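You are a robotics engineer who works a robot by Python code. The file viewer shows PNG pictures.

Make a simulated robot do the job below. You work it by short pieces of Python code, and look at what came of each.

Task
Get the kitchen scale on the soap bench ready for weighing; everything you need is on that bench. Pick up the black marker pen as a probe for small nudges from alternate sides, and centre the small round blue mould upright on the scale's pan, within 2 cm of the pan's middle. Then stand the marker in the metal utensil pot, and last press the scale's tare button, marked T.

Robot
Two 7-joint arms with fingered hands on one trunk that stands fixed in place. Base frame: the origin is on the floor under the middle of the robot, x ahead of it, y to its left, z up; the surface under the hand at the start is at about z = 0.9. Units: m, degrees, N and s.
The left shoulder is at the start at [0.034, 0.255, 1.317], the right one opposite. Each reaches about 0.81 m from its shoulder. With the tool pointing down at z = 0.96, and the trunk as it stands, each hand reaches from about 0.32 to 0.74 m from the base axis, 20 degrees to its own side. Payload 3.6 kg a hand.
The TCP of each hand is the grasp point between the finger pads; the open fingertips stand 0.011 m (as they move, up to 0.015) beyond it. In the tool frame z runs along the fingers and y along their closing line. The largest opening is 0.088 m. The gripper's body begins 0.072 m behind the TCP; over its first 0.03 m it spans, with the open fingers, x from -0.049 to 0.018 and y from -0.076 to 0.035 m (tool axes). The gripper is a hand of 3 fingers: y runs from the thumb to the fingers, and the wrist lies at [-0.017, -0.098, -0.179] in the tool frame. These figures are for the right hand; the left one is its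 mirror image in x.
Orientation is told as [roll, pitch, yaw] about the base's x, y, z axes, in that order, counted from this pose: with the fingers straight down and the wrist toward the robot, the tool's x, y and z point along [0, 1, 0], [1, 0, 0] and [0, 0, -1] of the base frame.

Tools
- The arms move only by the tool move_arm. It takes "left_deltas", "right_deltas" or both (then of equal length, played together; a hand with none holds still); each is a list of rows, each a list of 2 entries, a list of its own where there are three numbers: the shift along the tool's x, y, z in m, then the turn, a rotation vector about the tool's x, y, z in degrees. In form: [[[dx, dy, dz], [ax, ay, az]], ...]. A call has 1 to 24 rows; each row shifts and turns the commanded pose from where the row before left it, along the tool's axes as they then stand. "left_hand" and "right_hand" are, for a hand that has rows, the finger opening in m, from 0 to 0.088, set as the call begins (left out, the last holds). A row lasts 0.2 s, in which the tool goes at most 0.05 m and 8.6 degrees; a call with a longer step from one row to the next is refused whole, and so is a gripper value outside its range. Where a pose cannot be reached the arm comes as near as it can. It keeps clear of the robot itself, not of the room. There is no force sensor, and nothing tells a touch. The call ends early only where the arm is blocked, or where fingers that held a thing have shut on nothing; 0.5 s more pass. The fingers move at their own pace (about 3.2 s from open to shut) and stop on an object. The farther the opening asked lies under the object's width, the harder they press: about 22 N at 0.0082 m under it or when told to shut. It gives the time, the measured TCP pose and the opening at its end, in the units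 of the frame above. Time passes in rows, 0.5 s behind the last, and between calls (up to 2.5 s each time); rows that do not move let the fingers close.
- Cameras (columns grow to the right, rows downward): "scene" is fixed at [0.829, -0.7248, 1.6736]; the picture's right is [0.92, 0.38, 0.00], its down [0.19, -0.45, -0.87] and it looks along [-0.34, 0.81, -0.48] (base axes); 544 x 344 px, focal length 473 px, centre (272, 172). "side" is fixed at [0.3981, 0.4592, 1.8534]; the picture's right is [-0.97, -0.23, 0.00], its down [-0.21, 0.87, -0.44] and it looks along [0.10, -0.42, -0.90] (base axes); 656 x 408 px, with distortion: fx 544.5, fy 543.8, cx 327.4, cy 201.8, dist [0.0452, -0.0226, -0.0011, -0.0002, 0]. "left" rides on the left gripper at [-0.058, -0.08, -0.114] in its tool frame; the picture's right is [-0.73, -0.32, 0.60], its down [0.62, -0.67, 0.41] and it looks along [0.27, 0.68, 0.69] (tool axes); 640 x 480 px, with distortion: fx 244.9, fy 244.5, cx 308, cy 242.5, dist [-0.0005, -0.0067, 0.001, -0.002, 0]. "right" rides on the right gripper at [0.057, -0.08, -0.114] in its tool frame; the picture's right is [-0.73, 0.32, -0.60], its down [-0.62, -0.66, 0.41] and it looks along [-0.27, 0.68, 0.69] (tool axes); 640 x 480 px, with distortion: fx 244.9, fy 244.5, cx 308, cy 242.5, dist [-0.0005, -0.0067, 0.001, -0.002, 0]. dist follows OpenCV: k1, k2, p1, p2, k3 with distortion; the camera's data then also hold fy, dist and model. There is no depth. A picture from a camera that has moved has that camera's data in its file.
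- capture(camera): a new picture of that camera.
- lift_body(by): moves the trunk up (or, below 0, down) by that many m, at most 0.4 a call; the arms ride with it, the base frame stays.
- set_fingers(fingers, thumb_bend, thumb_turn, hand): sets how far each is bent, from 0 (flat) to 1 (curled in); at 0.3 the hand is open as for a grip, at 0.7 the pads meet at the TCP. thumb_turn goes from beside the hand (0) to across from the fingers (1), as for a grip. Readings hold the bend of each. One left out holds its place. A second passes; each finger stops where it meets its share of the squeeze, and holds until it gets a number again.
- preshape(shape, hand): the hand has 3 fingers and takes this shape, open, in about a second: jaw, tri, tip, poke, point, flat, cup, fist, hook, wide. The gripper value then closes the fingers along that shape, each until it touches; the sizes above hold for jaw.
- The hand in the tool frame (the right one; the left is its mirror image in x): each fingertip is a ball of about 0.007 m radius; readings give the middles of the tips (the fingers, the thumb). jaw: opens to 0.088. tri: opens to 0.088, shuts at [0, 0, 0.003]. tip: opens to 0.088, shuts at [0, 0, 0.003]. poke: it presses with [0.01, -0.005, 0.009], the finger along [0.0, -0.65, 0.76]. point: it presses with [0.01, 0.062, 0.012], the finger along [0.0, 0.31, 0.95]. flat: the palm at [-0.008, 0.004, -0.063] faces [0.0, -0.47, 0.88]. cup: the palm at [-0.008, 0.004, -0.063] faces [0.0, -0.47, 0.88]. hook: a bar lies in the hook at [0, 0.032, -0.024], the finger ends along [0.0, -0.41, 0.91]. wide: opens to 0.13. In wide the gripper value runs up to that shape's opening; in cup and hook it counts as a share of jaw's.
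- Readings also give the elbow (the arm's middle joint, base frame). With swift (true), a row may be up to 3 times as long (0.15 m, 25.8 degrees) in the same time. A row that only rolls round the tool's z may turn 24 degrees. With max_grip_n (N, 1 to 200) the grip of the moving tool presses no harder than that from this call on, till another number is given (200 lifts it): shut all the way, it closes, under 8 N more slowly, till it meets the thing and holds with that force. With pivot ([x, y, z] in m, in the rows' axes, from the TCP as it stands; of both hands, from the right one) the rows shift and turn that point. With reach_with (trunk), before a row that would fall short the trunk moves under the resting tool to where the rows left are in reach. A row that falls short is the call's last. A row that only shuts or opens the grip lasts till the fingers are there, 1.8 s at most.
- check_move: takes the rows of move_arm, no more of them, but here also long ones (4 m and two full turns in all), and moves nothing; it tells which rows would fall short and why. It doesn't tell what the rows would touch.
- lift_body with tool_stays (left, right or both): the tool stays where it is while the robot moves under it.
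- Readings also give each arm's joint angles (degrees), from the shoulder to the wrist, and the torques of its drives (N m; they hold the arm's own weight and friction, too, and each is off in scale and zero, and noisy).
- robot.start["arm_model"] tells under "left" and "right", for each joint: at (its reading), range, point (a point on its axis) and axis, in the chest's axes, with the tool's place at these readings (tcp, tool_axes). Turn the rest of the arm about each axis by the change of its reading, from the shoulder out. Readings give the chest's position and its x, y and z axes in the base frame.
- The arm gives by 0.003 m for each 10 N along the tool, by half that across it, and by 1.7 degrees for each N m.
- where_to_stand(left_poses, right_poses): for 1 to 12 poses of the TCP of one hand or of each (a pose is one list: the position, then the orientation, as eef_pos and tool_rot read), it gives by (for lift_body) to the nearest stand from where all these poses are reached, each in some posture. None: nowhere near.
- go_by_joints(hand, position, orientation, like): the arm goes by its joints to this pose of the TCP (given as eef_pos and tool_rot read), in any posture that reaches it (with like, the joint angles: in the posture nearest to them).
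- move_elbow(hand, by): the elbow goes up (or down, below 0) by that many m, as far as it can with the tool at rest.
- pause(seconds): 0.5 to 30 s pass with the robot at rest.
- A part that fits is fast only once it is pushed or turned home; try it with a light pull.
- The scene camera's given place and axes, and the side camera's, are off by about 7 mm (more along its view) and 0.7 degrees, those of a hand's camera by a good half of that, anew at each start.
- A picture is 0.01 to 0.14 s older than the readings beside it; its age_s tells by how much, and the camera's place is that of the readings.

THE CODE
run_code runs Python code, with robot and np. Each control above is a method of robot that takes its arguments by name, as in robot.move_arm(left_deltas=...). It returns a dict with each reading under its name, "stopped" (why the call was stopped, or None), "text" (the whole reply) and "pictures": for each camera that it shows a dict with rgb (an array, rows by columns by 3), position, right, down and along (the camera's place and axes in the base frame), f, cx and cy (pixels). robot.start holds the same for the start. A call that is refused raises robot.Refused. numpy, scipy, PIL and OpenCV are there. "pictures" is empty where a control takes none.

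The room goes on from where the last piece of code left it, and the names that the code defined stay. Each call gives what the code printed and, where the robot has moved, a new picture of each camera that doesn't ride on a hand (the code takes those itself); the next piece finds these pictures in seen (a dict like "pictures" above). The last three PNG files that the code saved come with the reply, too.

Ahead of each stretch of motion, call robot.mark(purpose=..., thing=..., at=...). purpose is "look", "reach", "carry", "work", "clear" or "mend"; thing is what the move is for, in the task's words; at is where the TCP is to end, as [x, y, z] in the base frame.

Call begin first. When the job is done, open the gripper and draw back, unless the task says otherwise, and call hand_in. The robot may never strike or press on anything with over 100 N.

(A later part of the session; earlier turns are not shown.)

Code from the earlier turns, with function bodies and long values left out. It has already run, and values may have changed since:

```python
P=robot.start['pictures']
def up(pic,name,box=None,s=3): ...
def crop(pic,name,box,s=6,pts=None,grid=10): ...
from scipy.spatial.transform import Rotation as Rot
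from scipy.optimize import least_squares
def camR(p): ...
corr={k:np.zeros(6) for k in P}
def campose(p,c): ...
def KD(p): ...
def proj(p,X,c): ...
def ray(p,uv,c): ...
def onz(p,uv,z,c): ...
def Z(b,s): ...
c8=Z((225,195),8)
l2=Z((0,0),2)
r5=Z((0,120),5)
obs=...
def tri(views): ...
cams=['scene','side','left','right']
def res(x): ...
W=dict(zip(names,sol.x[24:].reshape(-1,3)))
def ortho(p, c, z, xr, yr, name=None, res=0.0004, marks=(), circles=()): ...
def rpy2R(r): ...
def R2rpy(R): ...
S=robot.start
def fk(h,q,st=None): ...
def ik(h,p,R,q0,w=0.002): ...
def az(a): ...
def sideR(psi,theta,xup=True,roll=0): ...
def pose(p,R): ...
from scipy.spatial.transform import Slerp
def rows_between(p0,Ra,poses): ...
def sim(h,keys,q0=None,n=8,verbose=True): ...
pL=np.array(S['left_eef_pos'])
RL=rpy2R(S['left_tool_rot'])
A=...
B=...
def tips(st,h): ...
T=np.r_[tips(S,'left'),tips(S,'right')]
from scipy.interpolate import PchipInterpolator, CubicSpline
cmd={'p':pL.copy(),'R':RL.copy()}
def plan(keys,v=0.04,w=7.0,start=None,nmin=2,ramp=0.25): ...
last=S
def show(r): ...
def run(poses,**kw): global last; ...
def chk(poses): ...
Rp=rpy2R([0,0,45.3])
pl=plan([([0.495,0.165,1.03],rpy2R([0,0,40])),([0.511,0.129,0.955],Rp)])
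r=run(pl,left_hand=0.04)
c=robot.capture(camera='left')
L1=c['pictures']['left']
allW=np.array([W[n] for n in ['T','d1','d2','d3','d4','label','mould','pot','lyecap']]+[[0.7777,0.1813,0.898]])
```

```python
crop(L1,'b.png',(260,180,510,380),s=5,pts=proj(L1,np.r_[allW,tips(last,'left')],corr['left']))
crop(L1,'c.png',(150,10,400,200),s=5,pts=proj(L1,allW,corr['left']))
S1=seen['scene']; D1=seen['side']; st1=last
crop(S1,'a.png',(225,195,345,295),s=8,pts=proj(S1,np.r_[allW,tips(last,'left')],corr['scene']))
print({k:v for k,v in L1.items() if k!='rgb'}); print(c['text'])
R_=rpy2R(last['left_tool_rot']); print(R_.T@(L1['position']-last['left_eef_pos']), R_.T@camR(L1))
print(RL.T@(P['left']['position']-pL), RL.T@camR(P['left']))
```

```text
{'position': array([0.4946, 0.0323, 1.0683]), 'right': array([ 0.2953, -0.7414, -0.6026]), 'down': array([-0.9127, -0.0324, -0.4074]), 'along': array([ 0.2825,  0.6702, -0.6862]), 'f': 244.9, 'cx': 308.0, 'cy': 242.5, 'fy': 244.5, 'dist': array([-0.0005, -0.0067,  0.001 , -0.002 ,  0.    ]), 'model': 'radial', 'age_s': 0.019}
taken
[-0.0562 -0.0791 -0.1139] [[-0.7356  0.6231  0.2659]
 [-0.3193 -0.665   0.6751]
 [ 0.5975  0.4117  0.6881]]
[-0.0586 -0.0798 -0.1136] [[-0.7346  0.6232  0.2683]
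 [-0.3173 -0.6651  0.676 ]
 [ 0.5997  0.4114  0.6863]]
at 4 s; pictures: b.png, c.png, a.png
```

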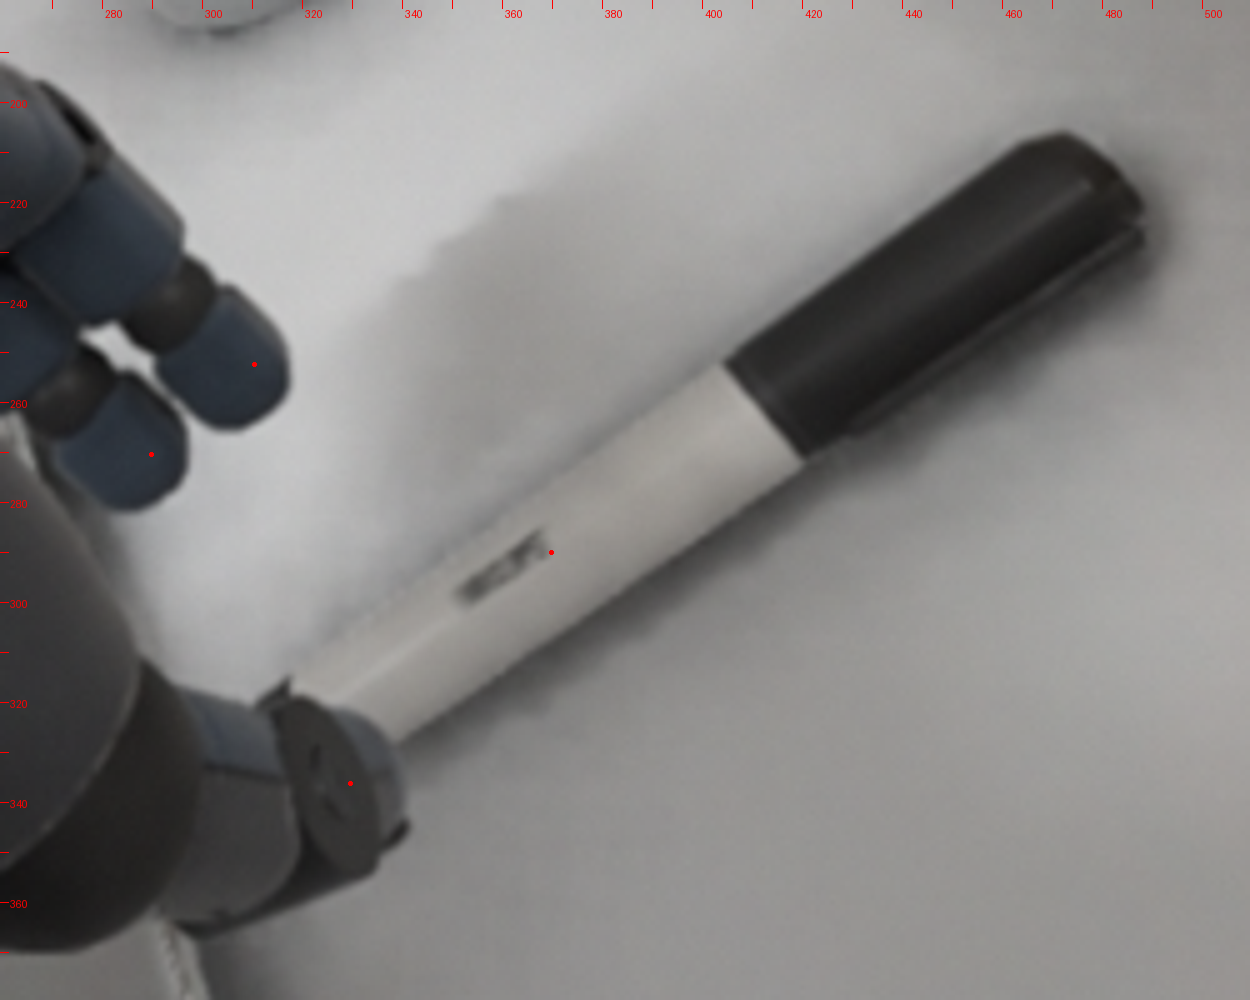

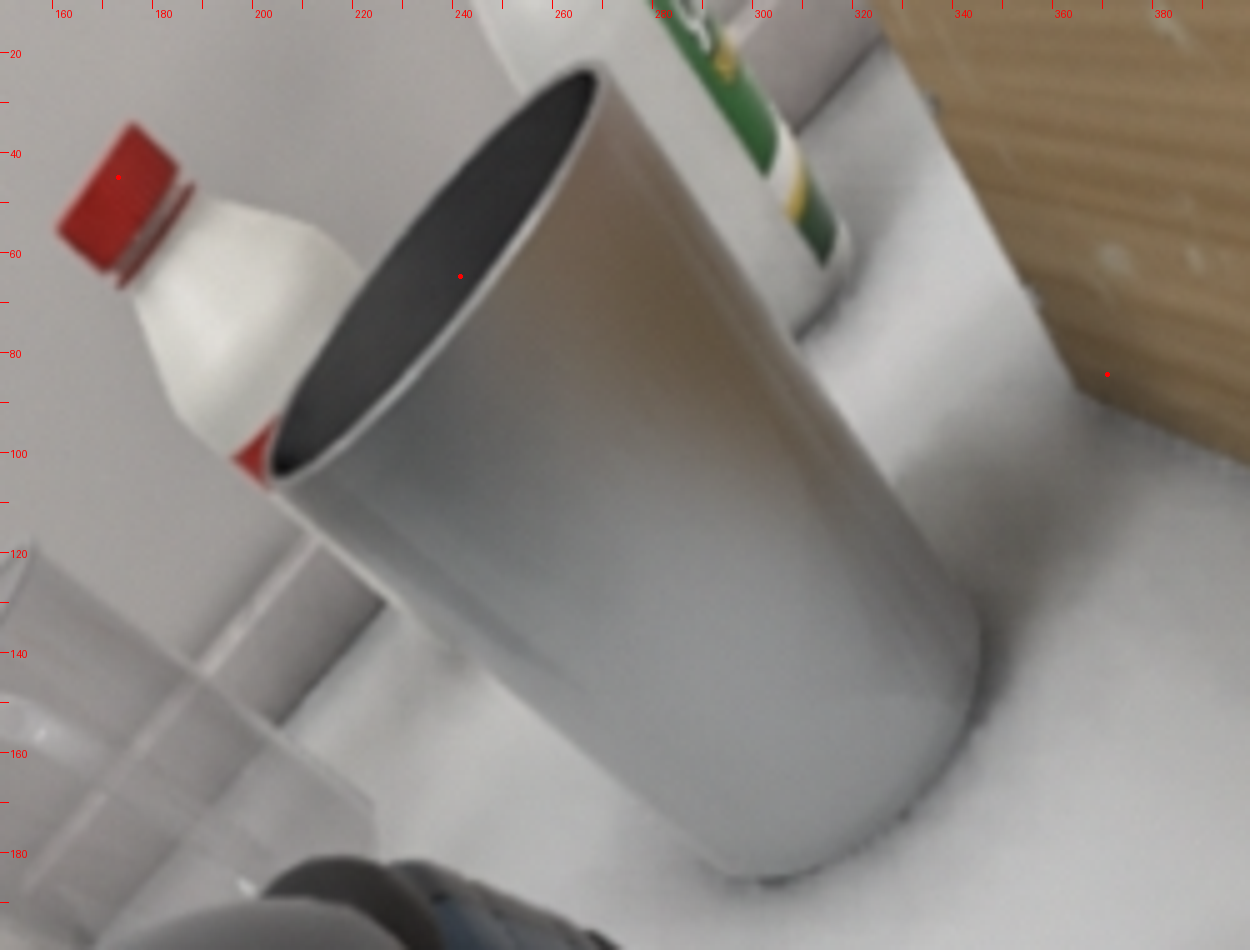

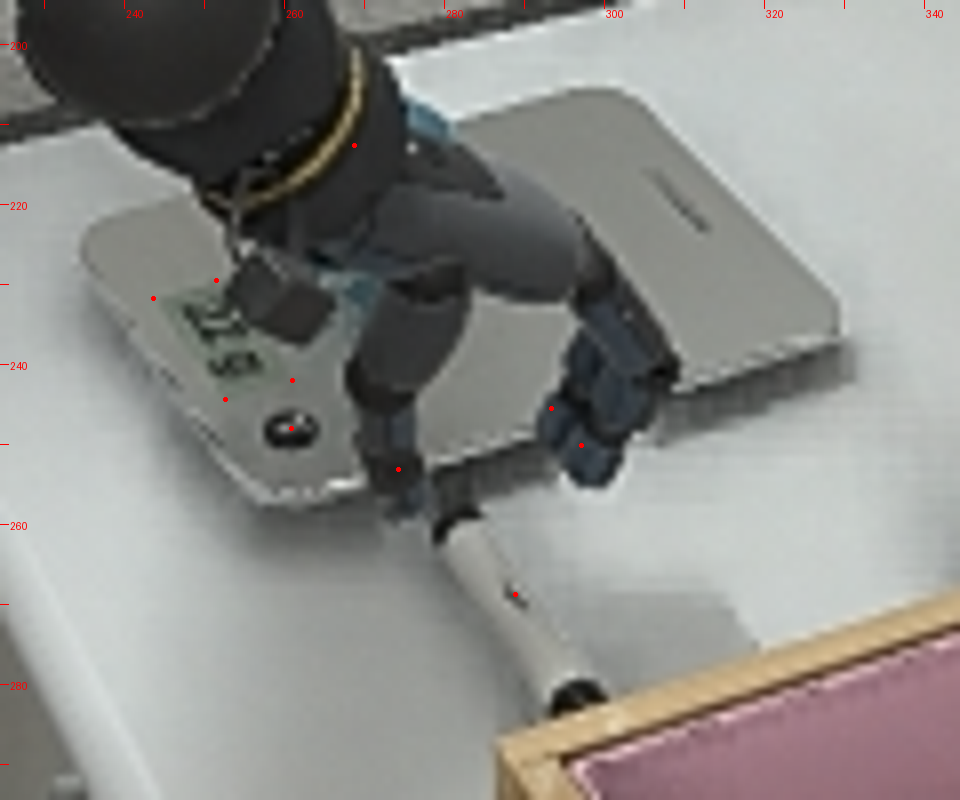

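```python
pics={k:(P[k],k) for k in cams}; pics['L1']=(L1,'left')
a6=Z((120,330),6); b5=Z((260,180),5); c5=Z((150,10),5)
obs['T']['L1']=a6(888,480); obs['d3']['L1']=a6(456,683); obs['d2']['L1']=a6(745,480); obs['label']['L1']=b5(502,568)
obs['lyecap']['L1']=c5(95,175); obs['mould']['L1']=a6(205,300)
obs['bFbot']=dict(L1=c5(1080,392),right=r5(848,345))
del obs['mould']['L1']
q6=Z((180,0),6); e8=Z((260,0),8); f4=Z((200,170),4)
TL,TR,T1=tips(S,'left'),tips(S,'right'),tips(st1,'left')
known=[('scene',TR[2],q6(343,953)),('scene',TR[1],q6(637,1035)),('scene',TL[2],q6(516,456)),('scene',TL[0],q6(723,492)),('scene',T1[2],c8(402,497)),('scene',T1[0],c8(586,464)),
       ('side',TR[0],e8(197,438)),('side',TR[2],e8(800,500))]
Mc=(R_.T@camR(L1)+RL.T@camR(P['left']))/2
toolcam=dict(P['left']); toolcam.update(position=np.array([-0.0575,-0.0797,-0.1138]),right=Mc[:,0],down=Mc[:,1],along=Mc[:,2])
knownT=[(S['left_fingertips'][0],f4(392,253)),(S['left_fingertips'][1],f4(318,314)),(st1['left_fingertips'][0],b5(238,377)),(st1['left_fingertips'][1],b5(139,461))]
def BA():
    global W,pc
    names=list(obs); hp=[k for k in pics if pics[k][1] in('left','right')]
    X0=np.array([tri([(pics[k][0],uv,corr[pics[k][1]]) for k,uv in obs[n].items()]) for n in names])
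    def un(x):
        cs={k:x[6*i:6*i+6] for i,k in enumerate(cams)}; ns={k:x[24+6*i:30+6*i] for i,k in enumerate(hp)}
        pc={k:cs[pics[k][1]]+ns.get(k,0) for k in pics}
        return cs,ns,pc,x[24+6*len(hp):].reshape(-1,3)
    def res(x):
        cs,ns,pc,X=un(x); r=[]
        for n,Xi in zip(names,X):
            w=1/0.5 if n not in('pot','tub','lyecap','mould','bFbot','stain') else 1/1.2
            for k,uv in obs[n].items(): r+=list((proj(pics[k][0],Xi,pc[k])[0]-uv)*w)
        for k,Xk,uv in known: r+=list((proj(P[k],Xk,cs[k])[0]-uv)/1.2)
        for Xk,uv in knownT: r+=list((proj(toolcam,np.array(Xk),cs['left'])[0]-uv)/1.5)
        for k in cams:
            f=1 if k in('scene','side') else 0.6
            r+=list(cs[k][:3]/(np.array([.004,.004,.007])*f))+list(cs[k][3:]/np.radians(0.45*f))
        for k in hp: r+=list(ns[k][:3]/0.0008)+list(ns[k][3:]/np.radians(0.15))
        return np.array(r)
    sol=least_squares(res,np.r_[np.zeros(24+6*len(hp)),X0.ravel()],loss='soft_l1',f_scale=2,x_scale='jac')
    cs,ns,pc,X=un(sol.x); corr.update(cs); W=dict(zip(names,X))
    for k in cams: print(k,np.round(corr[k][:3]*1000,1),np.round(np.degrees(corr[k][3:]),2))
    for k in hp: print(' n',k,np.round(ns[k][:3]*1000,1),np.round(np.degrees(ns[k][3:]),2))
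    for n in names: print(n,W[n],{k:np.round(proj(pics[k][0],W[n],pc[k])[0]-uv,1).tolist() for k,uv in obs[n].items()})
    print([np.round(proj(P[k],Xk,cs[k])[0]-uv,1).tolist() for k,Xk,uv in known],[np.round(proj(toolcam,np.array(Xk),cs['left'])[0]-uv,1).tolist() for Xk,uv in knownT])
BA()
zc=W['label'][2]-0.008
ortho(L1,pc['L1'],zc,(0.46,0.62),(0.02,0.18),'a.png',res=0.0002,marks=[(0.511,0.129)]);
ortho(P['right'],pc['right'],zc,(0.46,0.62),(0.02,0.18),'b.png',res=0.0002,marks=[(0.511,0.129)]);
ortho(P['side'],pc['side'],zc,(0.46,0.62),(0.02,0.18),'c.png',res=0.0002,marks=[(0.511,0.129)]);
```

```text
scene [-0.6 -0.9  9.1] [0.25 0.05 0.54]
side [-0.  -0.4 -0.5] [-0.15  0.19  0.1 ]
left [ 1.2 -2.  -2.6] [-0.12 -0.07 -0.24]
right [-0.5 -0.4 -1. ] [ 0.02 -0.13 -0.04]
 n left [-0.3  0.  -0. ] [ 0.01 -0.05 -0.01]
 n right [-0.1 -0.  -0. ] [ 0.   -0.04 -0.01]
 n L1 [ 0.2 -0.5 -0.1] [-0.02  0.01 -0.06]
T [0.4294 0.161  0.9215] {'side': [0.2, -0.1], 'scene': [0.0, -0.1], 'left': [-0.1, 0.0], 'L1': [0.0, -0.0]}
d1 [0.4029 0.1685 0.9197] {'side': [0.0, -0.1], 'scene': [-0.1, -0.0], 'left': [-0.1, 0.1]}
d2 [0.4182 0.1863 0.9193] {'side': [0.1, -0.2], 'scene': [-0.3, -0.1], 'left': [0.4, 0.3], 'L1': [-0.0, -0.4]}
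d3 [0.3738 0.2268 0.9196] {'side': [-0.7, 0.5], 'scene': [0.1, 0.1], 'left': [-0.2, -0.3], 'L1': [-0.0, 0.5]}
d4 [0.3583 0.2089 0.9206] {'side': [0.2, 0.2], 'scene': [0.2, 0.1], 'left': [0.0, -0.2]}
label [0.5227 0.1147 0.9189] {'side': [-0.2, -0.1], 'scene': [0.0, -0.0], 'left': [0.2, 0.1], 'right': [-0.2, 0.1], 'L1': [0.0, -0.1]}
mould [0.4039 0.2753 0.952 ] {'side': [0.9, -0.4], 'scene': [-0.5, 0.3], 'left': [-0.9, -0.1]}
logo [0.5053 0.3291 0.9209] {'side': [0.3, 0.0], 'scene': [0.7, -0.0], 'left': [0.0, -0.0]}
pot [0.6779 0.2265 1.0256] {'side': [0.9, 0.0], 'scene': [-0.6, -0.3], 'left': [-0.7, 1.0], 'right': [1.3, -0.5]}
bRm [ 0.6487 -0.1035  1.0032] {'side': [0.0, 0.4], 'scene': [0.0, 0.1], 'left': [0.1, -0.2], 'right': [0.0, -0.1]}
bRp [ 0.5722 -0.0332  1.0014] {'side': [-0.2, 0.2], 'scene': [0.1, 0.0], 'left': [0.2, -0.0], 'right': [-0.0, -0.1]}
bFm [0.85   0.1098 1.0031] {'side': [-0.1, -0.3], 'scene': [-0.1, 0.1], 'left': [0.1, 0.2], 'right': [-0.2, -0.2]}
bFp [0.7726 0.1821 1.002 ] {'side': [-0.1, 0.0], 'scene': [-0.4, 0.1], 'left': [-0.6, -0.2], 'right': [-0.0, 0.3]}
bBot [ 0.5722 -0.0322  0.9045] {'side': [0.1, -0.3], 'scene': [-0.0, -0.1], 'left': [-0.1, 0.2], 'right': [0.1, 0.0]}
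stain [0.7539 0.2851 0.8993] {'side': [-0.1, 0.6], 'left': [0.5, -0.6]}
lyecap [0.8059 0.4385 1.0666] {'side': [-0.0, -0.2], 'scene': [0.0, -0.0], 'left': [-0.4, -0.4], 'L1': [-0.0, 0.4]}
tub [0.9834 0.163  0.9735] {'side': [0.5, -0.5], 'scene': [0.1, -0.1], 'left': [-0.6, 1.2], 'right': [0.7, -0.3]}
bFbot [0.7686 0.1812 0.9038] {'L1': [0.3, -0.2], 'right': [-0.6, -0.1]}
[[0.0, 0.0], [0.3, -0.6], [0.2, 0.0], [0.1, -0.0], [0.4, -0.7], [0.3, 0.2], [0.1, 0.0], [-0.8, -0.4]] [[0.1, 0.2], [0.7, 1.0], [0.0, -0.7], [-0.4, 0.2]]
at 4 s; pictures: a.png, b.png, c.png
```

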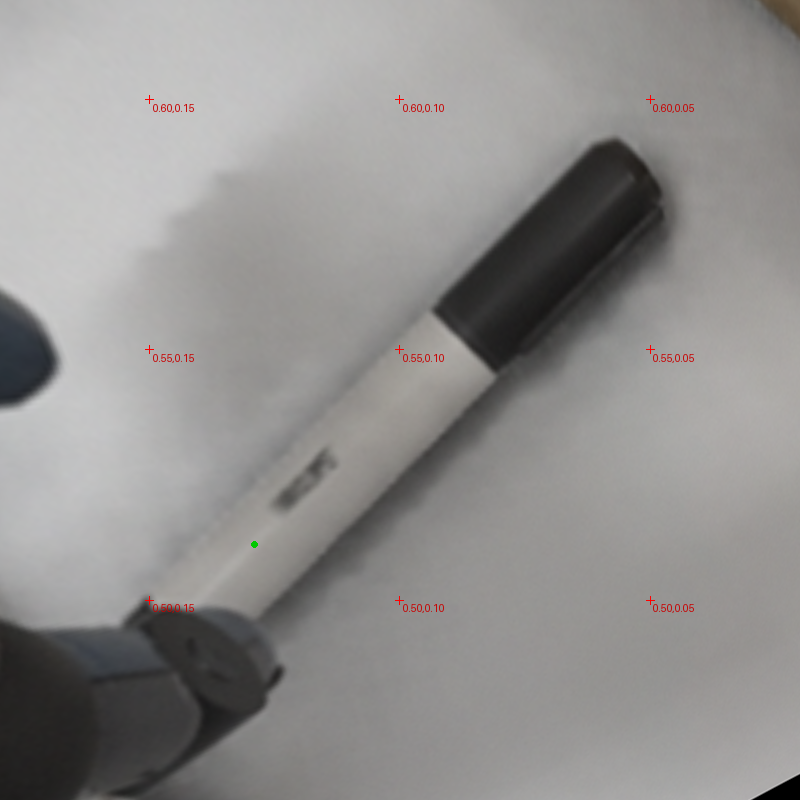

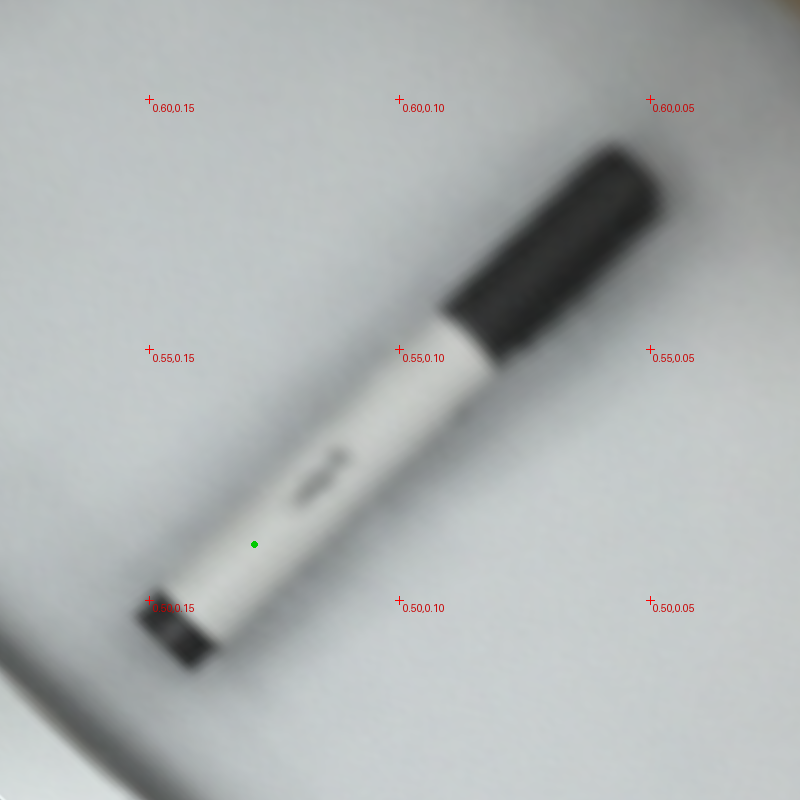

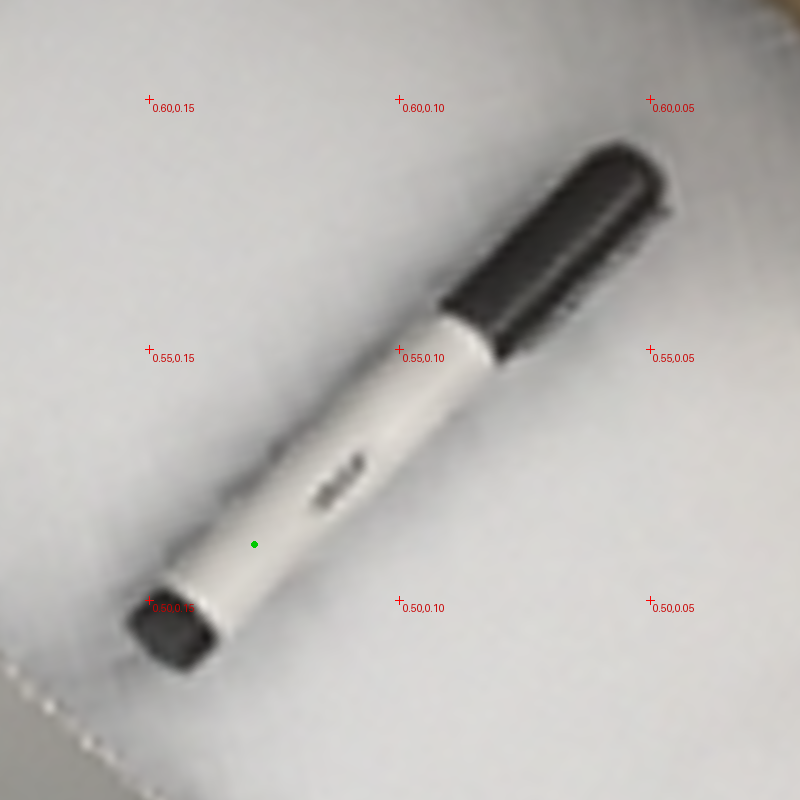

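```python
Rp=rpy2R([0,0,44.8]); G=np.array([0.5075,0.1317,0.914])
robot.mark(purpose='reach',thing='black marker pen',at=G.tolist())
r=run(plan([(G,Rp)],v=0.012))
r=run([(G,Rp),(G,Rp)],left_hand=0.0,max_grip_n=16)
L2=robot.capture(camera='left')['pictures']['left']; st2=last
up(L2,'l.png',s=2)
```

```text
t 5.3 stopped None pos [0.5053, 0.1304, 0.9163] cmd [0.5075 0.1317 0.914 ] rot [0.2, -0.4, 44.8] cmd [ 0.   0.  44.8] w 0.0397
 tips [[-0.0096, 0.0277, 0.0029], [0.0103, 0.0273, 0.0033], [0.0003, -0.0282, 0.0019]] q [53.9, 17.7, -78.0, 85.5, 18.7, -99.0, 108.3] tq [8.4, -1.08, 5.83, 3.12, -0.72, -0.05, 0.09] elbow [0.2778, 0.3234, 1.1305] chest [0.0185, 0.0001, 1.3176]
t 7.3 stopped None pos [0.5047, 0.1311, 0.9173] cmd [0.5075 0.1317 0.914 ] rot [0.2, -0.4, 44.8] cmd [ 0.   0.  44.8] w 0.0116
 tips [[-0.0103, 0.0124, 0.0028], [0.0098, 0.0122, 0.0021], [-0.0003, -0.0123, 0.0011]] q [54.0, 17.7, -78.0, 85.6, 18.7, -99.0, 108.2] tq [8.34, -0.7, 5.68, 2.88, -0.58, -0.11, 0.03] elbow [0.2805, 0.3236, 1.1308] chest [0.0183, 0.0, 1.3177]
at 7 s; pictures: scene, side, l.png
```

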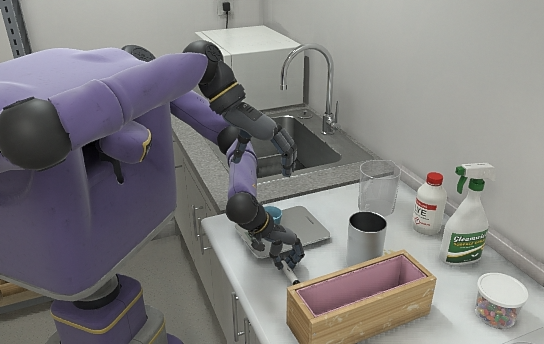

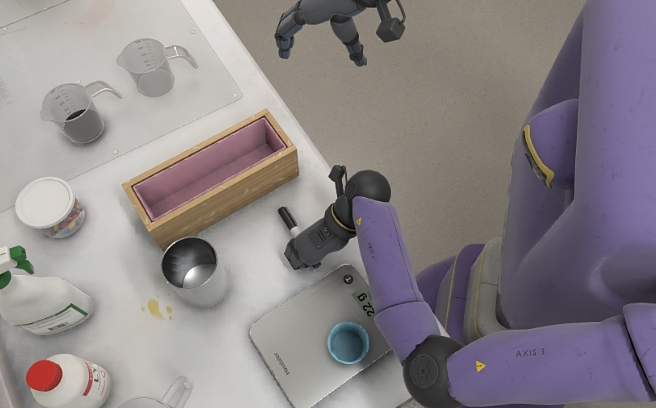

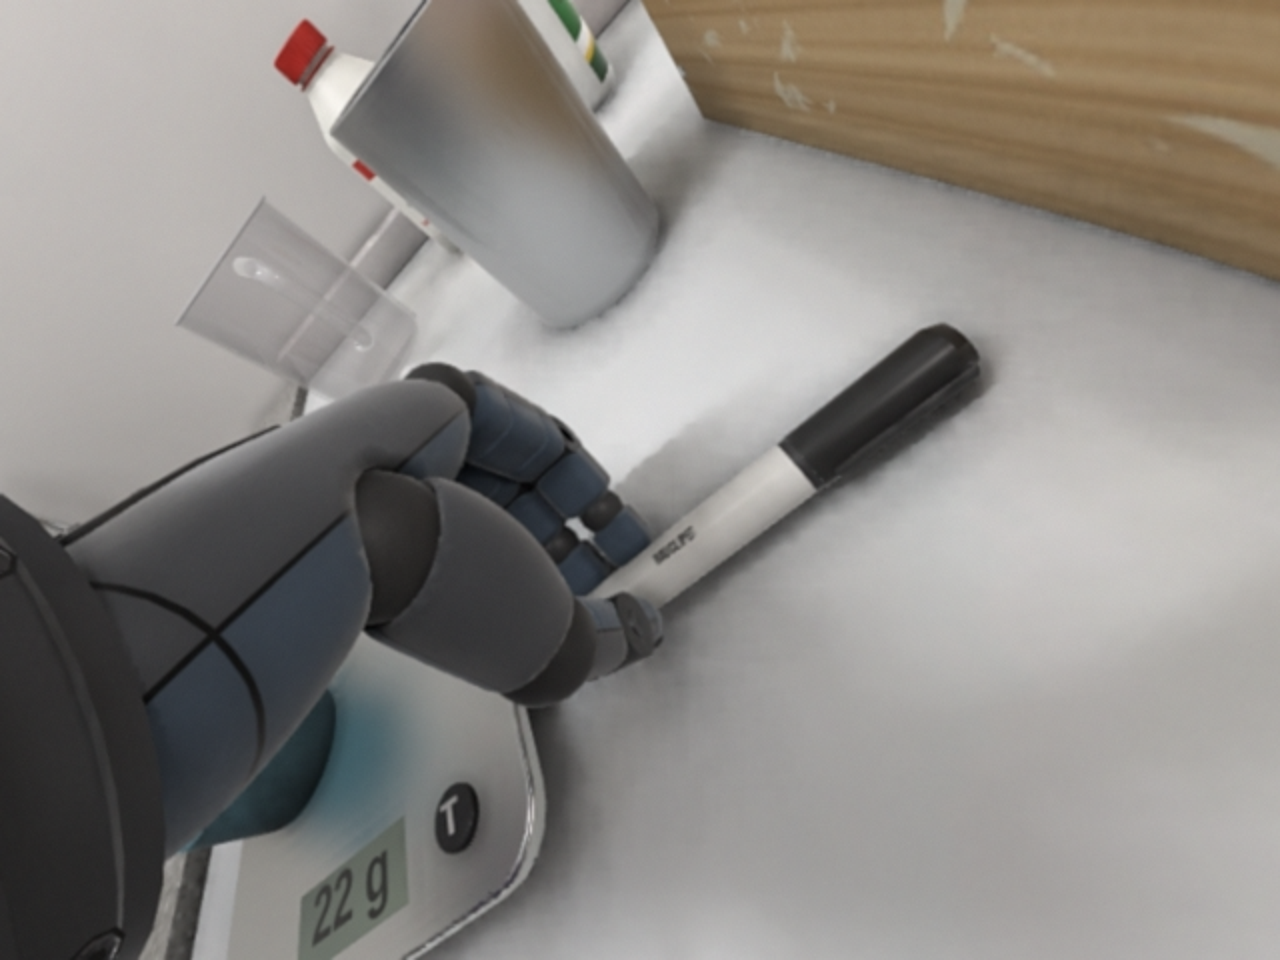

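```python
allW=np.array([W[n] for n in ['T','d1','d2','d3','d4','label','mould','pot','lyecap','bFbot']])
crop(L2,'a.png',(120,330,330,480),s=6,pts=proj(L2,allW,corr['left']))
ax=np.array([[x,0,0.002] for x in np.arange(-0.12,0.021,0.01)])
crop(L2,'b.png',(260,150,510,360),s=5,pts=np.r_[proj(L2,allW,corr['left']),proj(toolcam,np.r_[ax,last['left_fingertips']],corr['left'])])
S2=seen['scene'];D2=seen['side']
crop(S2,'c.png',(255,225,325,295),s=12,pts=proj(S2,np.r_[allW,tips(last,'left')],corr['scene']))
R_=rpy2R(last['left_tool_rot']); print(R_.T@(L2['position']-last['left_eef_pos']))
def tool_from_cam(p):
    R=camR(p)@camR(toolcam).T; return p['position']-R@toolcam['position'],R
for p in (P['left'],L1,L2): t_,R=tool_from_cam(p); print(t_,R2rpy(R))
for s_ in (S,st1,st2): t_,R,_=fk('left',s_['left_joint angles'],s_); print(t_,R2rpy(R))
```

```text
[-0.0584 -0.0798 -0.1127]
[0.3893 0.4196 1.2879] [-0.0337  0.0509  0.0379]
[0.5093 0.1298 0.9548] [ 0.3337  0.0494 45.2625]
[0.5054 0.1304 0.9162] [ 0.147  -0.4561 44.8047]
[0.3862 0.4195 1.2908] [-0.042  -0.1579  0.0435]
[0.5069 0.1273 0.9579] [ 0.2536 -0.1037 45.2956]
[0.503  0.1296 0.9199] [ 0.1218 -0.5745 44.7292]
at 7 s; pictures: a.png, b.png, c.png
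```

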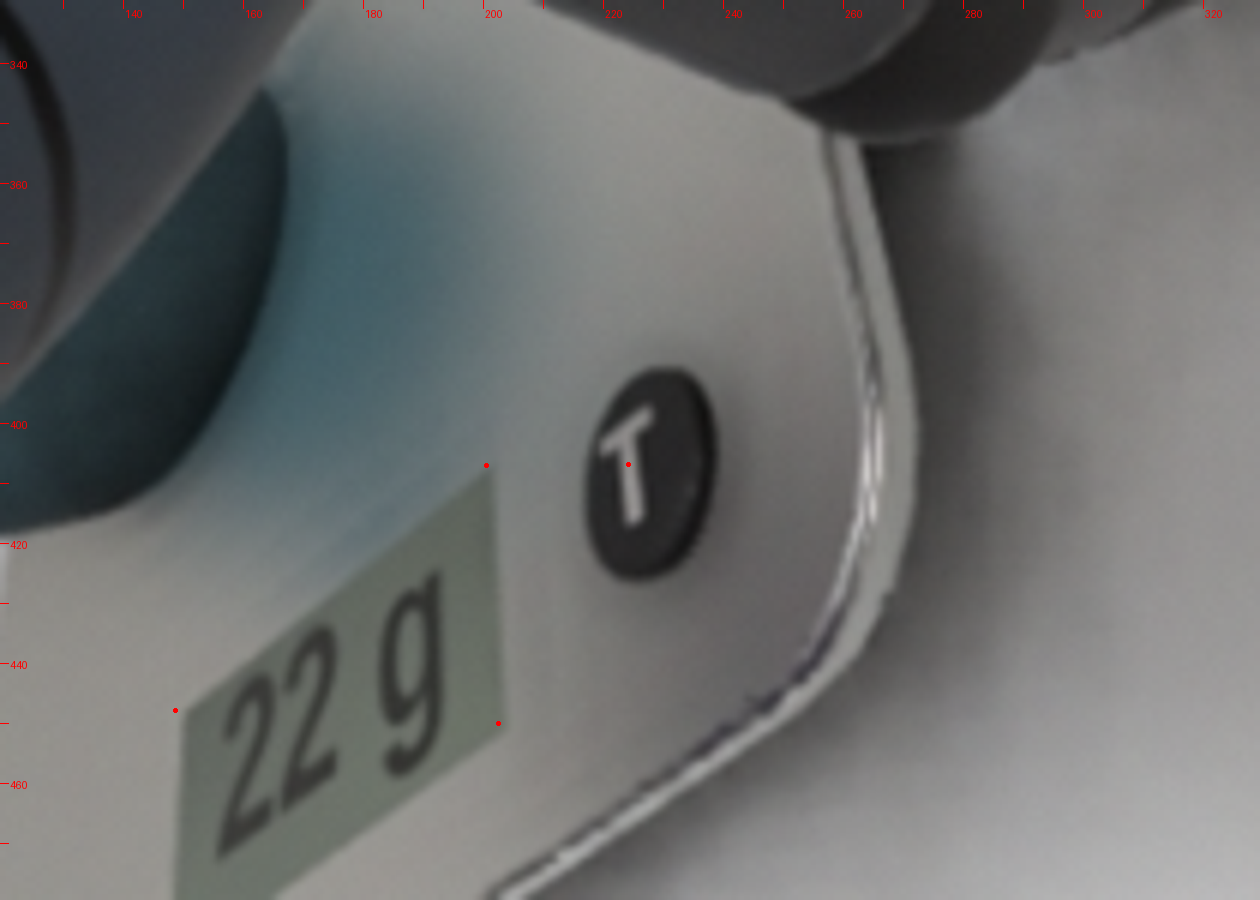

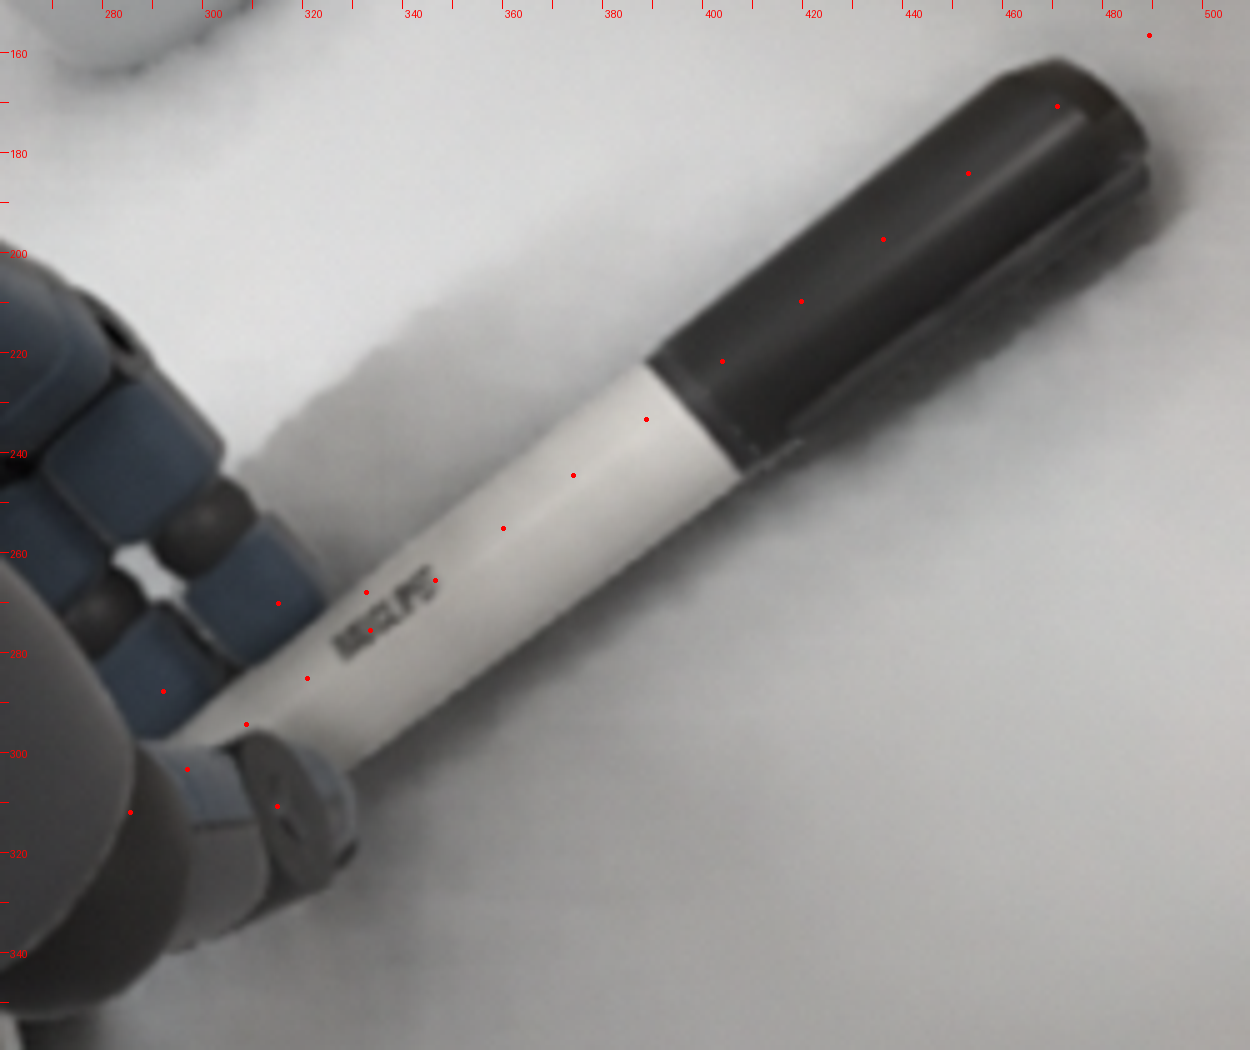

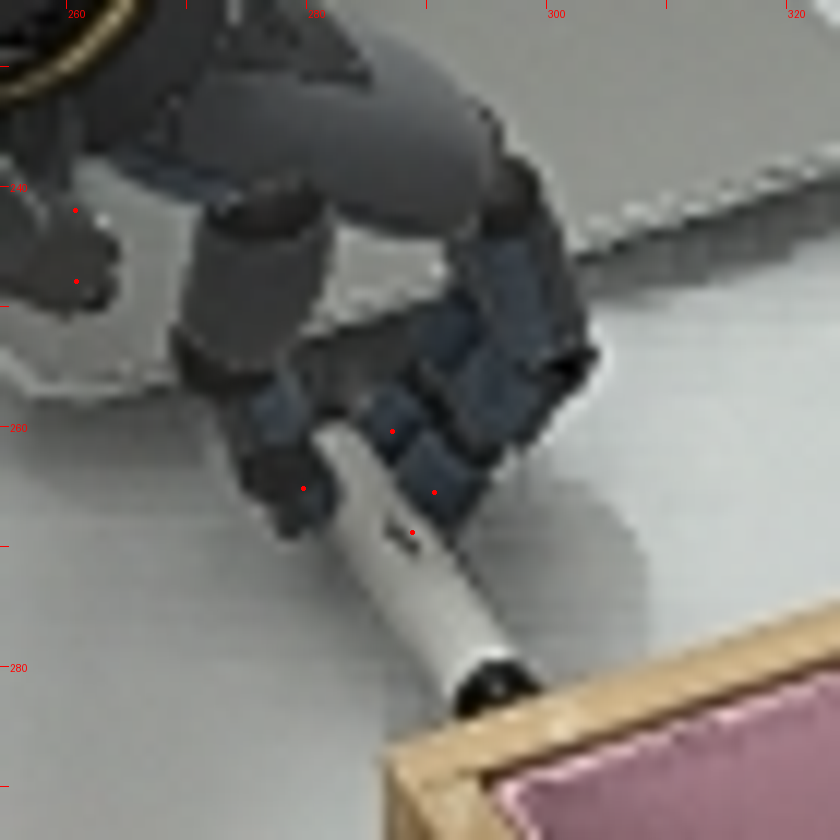

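```python
pics['L2']=(L2,'left')
obs['T']['L2']=a6(640,474); obs['d3']['L2']=a6(183,716); obs['d2']['L2']=a6(493,469); obs['d1']['L2']=a6(506,728); obs['bFbot']['L2']=l2(705,118); obs['lyecap']['L2']=l2(289,42)
BA()
ZP=np.mean([W[k][2] for k in('d1','d2','d3','d4')]); print(ZP)
ortho(P['left'],pc['left'],ZP,(0.30,0.60),(0.11,0.41),'a.png',res=0.0003);
def circ(c,r,n=36):
    a=np.linspace(0,2*np.pi,n,endpoint=False); return np.array(c)+r*np.c_[np.cos(a),np.sin(a),0*a]
M=W['mould']
mp=np.r_[circ(M,0.034),circ([M[0],M[1],ZP],0.027)]
crop(L1,'b.png',(110,320,230,440),s=7,pts=proj(L1,mp,pc['L1']))
pp=np.r_[circ(W['pot'],0.046),circ([*W['pot'][:2],0.903],0.046)]
crop(L1,'c.png',(180,10,380,200),s=5,pts=proj(L1,pp,pc['L1']))
```

```text
scene [-0.6 -1.   8.6] [0.24 0.05 0.55]
side [-0.1 -0.4 -0.5] [-0.15  0.2   0.09]
left [ 1.1 -2.1 -2.4] [-0.15 -0.03 -0.23]
right [-0.5 -0.3 -0.9] [ 0.01 -0.12 -0.04]
 n left [-0.3  0.  -0.1] [ 0.02 -0.05 -0.01]
 n right [-0.1 -0.  -0. ] [ 0.   -0.04 -0.01]
 n L1 [ 0.6 -0.3 -0.2] [-0.    0.02 -0.09]
 n L2 [-0.4 -0.3  0.2] [-0.03 -0.    0.03]
T [0.4291 0.1608 0.921 ] {'side': [0.3, -0.1], 'scene': [-0.0, 0.0], 'left': [0.1, 0.1], 'L1': [0.2, 0.2], 'L2': [-0.2, -0.3]}
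d1 [0.4029 0.1685 0.9194] {'side': [-0.0, -0.1], 'scene': [-0.1, -0.0], 'left': [-0.1, 0.0], 'L2': [0.0, 0.0]}
d2 [0.4182 0.1862 0.919 ] {'side': [0.0, -0.2], 'scene': [-0.3, -0.1], 'left': [0.3, 0.3], 'L1': [-0.1, -0.6], 'L2': [0.1, 0.2]}
d3 [0.3736 0.2266 0.9191] {'side': [-0.6, 0.5], 'scene': [0.0, 0.2], 'left': [-0.2, -0.3], 'L1': [0.0, 0.5], 'L2': [-0.0, -0.0]}
d4 [0.3582 0.2088 0.9203] {'side': [0.2, 0.2], 'scene': [0.2, 0.1], 'left': [0.0, -0.2]}
label [0.5227 0.1145 0.9185] {'side': [-0.2, -0.1], 'scene': [0.0, 0.0], 'left': [0.2, 0.1], 'right': [-0.2, 0.1], 'L1': [0.0, -0.1]}
mould [0.4038 0.2752 0.9516] {'side': [0.9, -0.4], 'scene': [-0.5, 0.3], 'left': [-0.9, -0.1]}
logo [0.5052 0.329  0.9206] {'side': [0.3, 0.0], 'scene': [0.7, -0.0], 'left': [0.0, -0.0]}
pot [0.6779 0.2264 1.0252] {'side': [0.9, 0.0], 'scene': [-0.6, -0.3], 'left': [-0.7, 1.0], 'right': [1.3, -0.5]}
bRm [ 0.6487 -0.1038  1.0029] {'side': [0.0, 0.4], 'scene': [0.0, 0.1], 'left': [0.1, -0.3], 'right': [0.0, -0.1]}
bRp [ 0.5722 -0.0334  1.0011] {'side': [-0.2, 0.2], 'scene': [0.1, 0.0], 'left': [0.2, -0.0], 'right': [-0.0, -0.1]}
bFm [0.8502 0.1097 1.0028] {'side': [-0.1, -0.3], 'scene': [-0.1, 0.1], 'left': [0.1, 0.2], 'right': [-0.2, -0.2]}
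bFp [0.7727 0.1819 1.0017] {'side': [-0.2, 0.0], 'scene': [-0.4, 0.1], 'left': [-0.6, -0.3], 'right': [-0.0, 0.3]}
bBot [ 0.5721 -0.0325  0.9042] {'side': [0.1, -0.3], 'scene': [-0.0, -0.1], 'left': [-0.1, 0.2], 'right': [0.1, 0.0]}
stain [0.7541 0.285  0.8987] {'side': [-0.1, 0.6], 'left': [0.5, -0.6]}
lyecap [0.8058 0.4384 1.0667] {'side': [-0.0, -0.3], 'scene': [-0.0, -0.2], 'left': [-0.4, -0.5], 'L1': [-0.5, 0.0], 'L2': [0.4, 0.5]}
tub [0.9836 0.1628 0.9731] {'side': [0.5, -0.4], 'scene': [0.1, -0.1], 'left': [-0.6, 1.1], 'right': [0.6, -0.3]}
bFbot [0.7695 0.1813 0.9026] {'L1': [0.4, 0.0], 'right': [-0.5, -0.2], 'L2': [-0.1, -0.2]}
[[0.1, -0.1], [0.3, -0.7], [0.2, -0.0], [0.1, -0.1], [0.4, -0.9], [0.4, 0.1], [0.1, 0.0], [-0.8, -0.4]] [[0.2, 0.2], [0.7, 1.1], [0.1, -0.6], [-0.3, 0.2]]
0.9194446059519097
at 7 s; pictures: a.png, b.png, c.png
```

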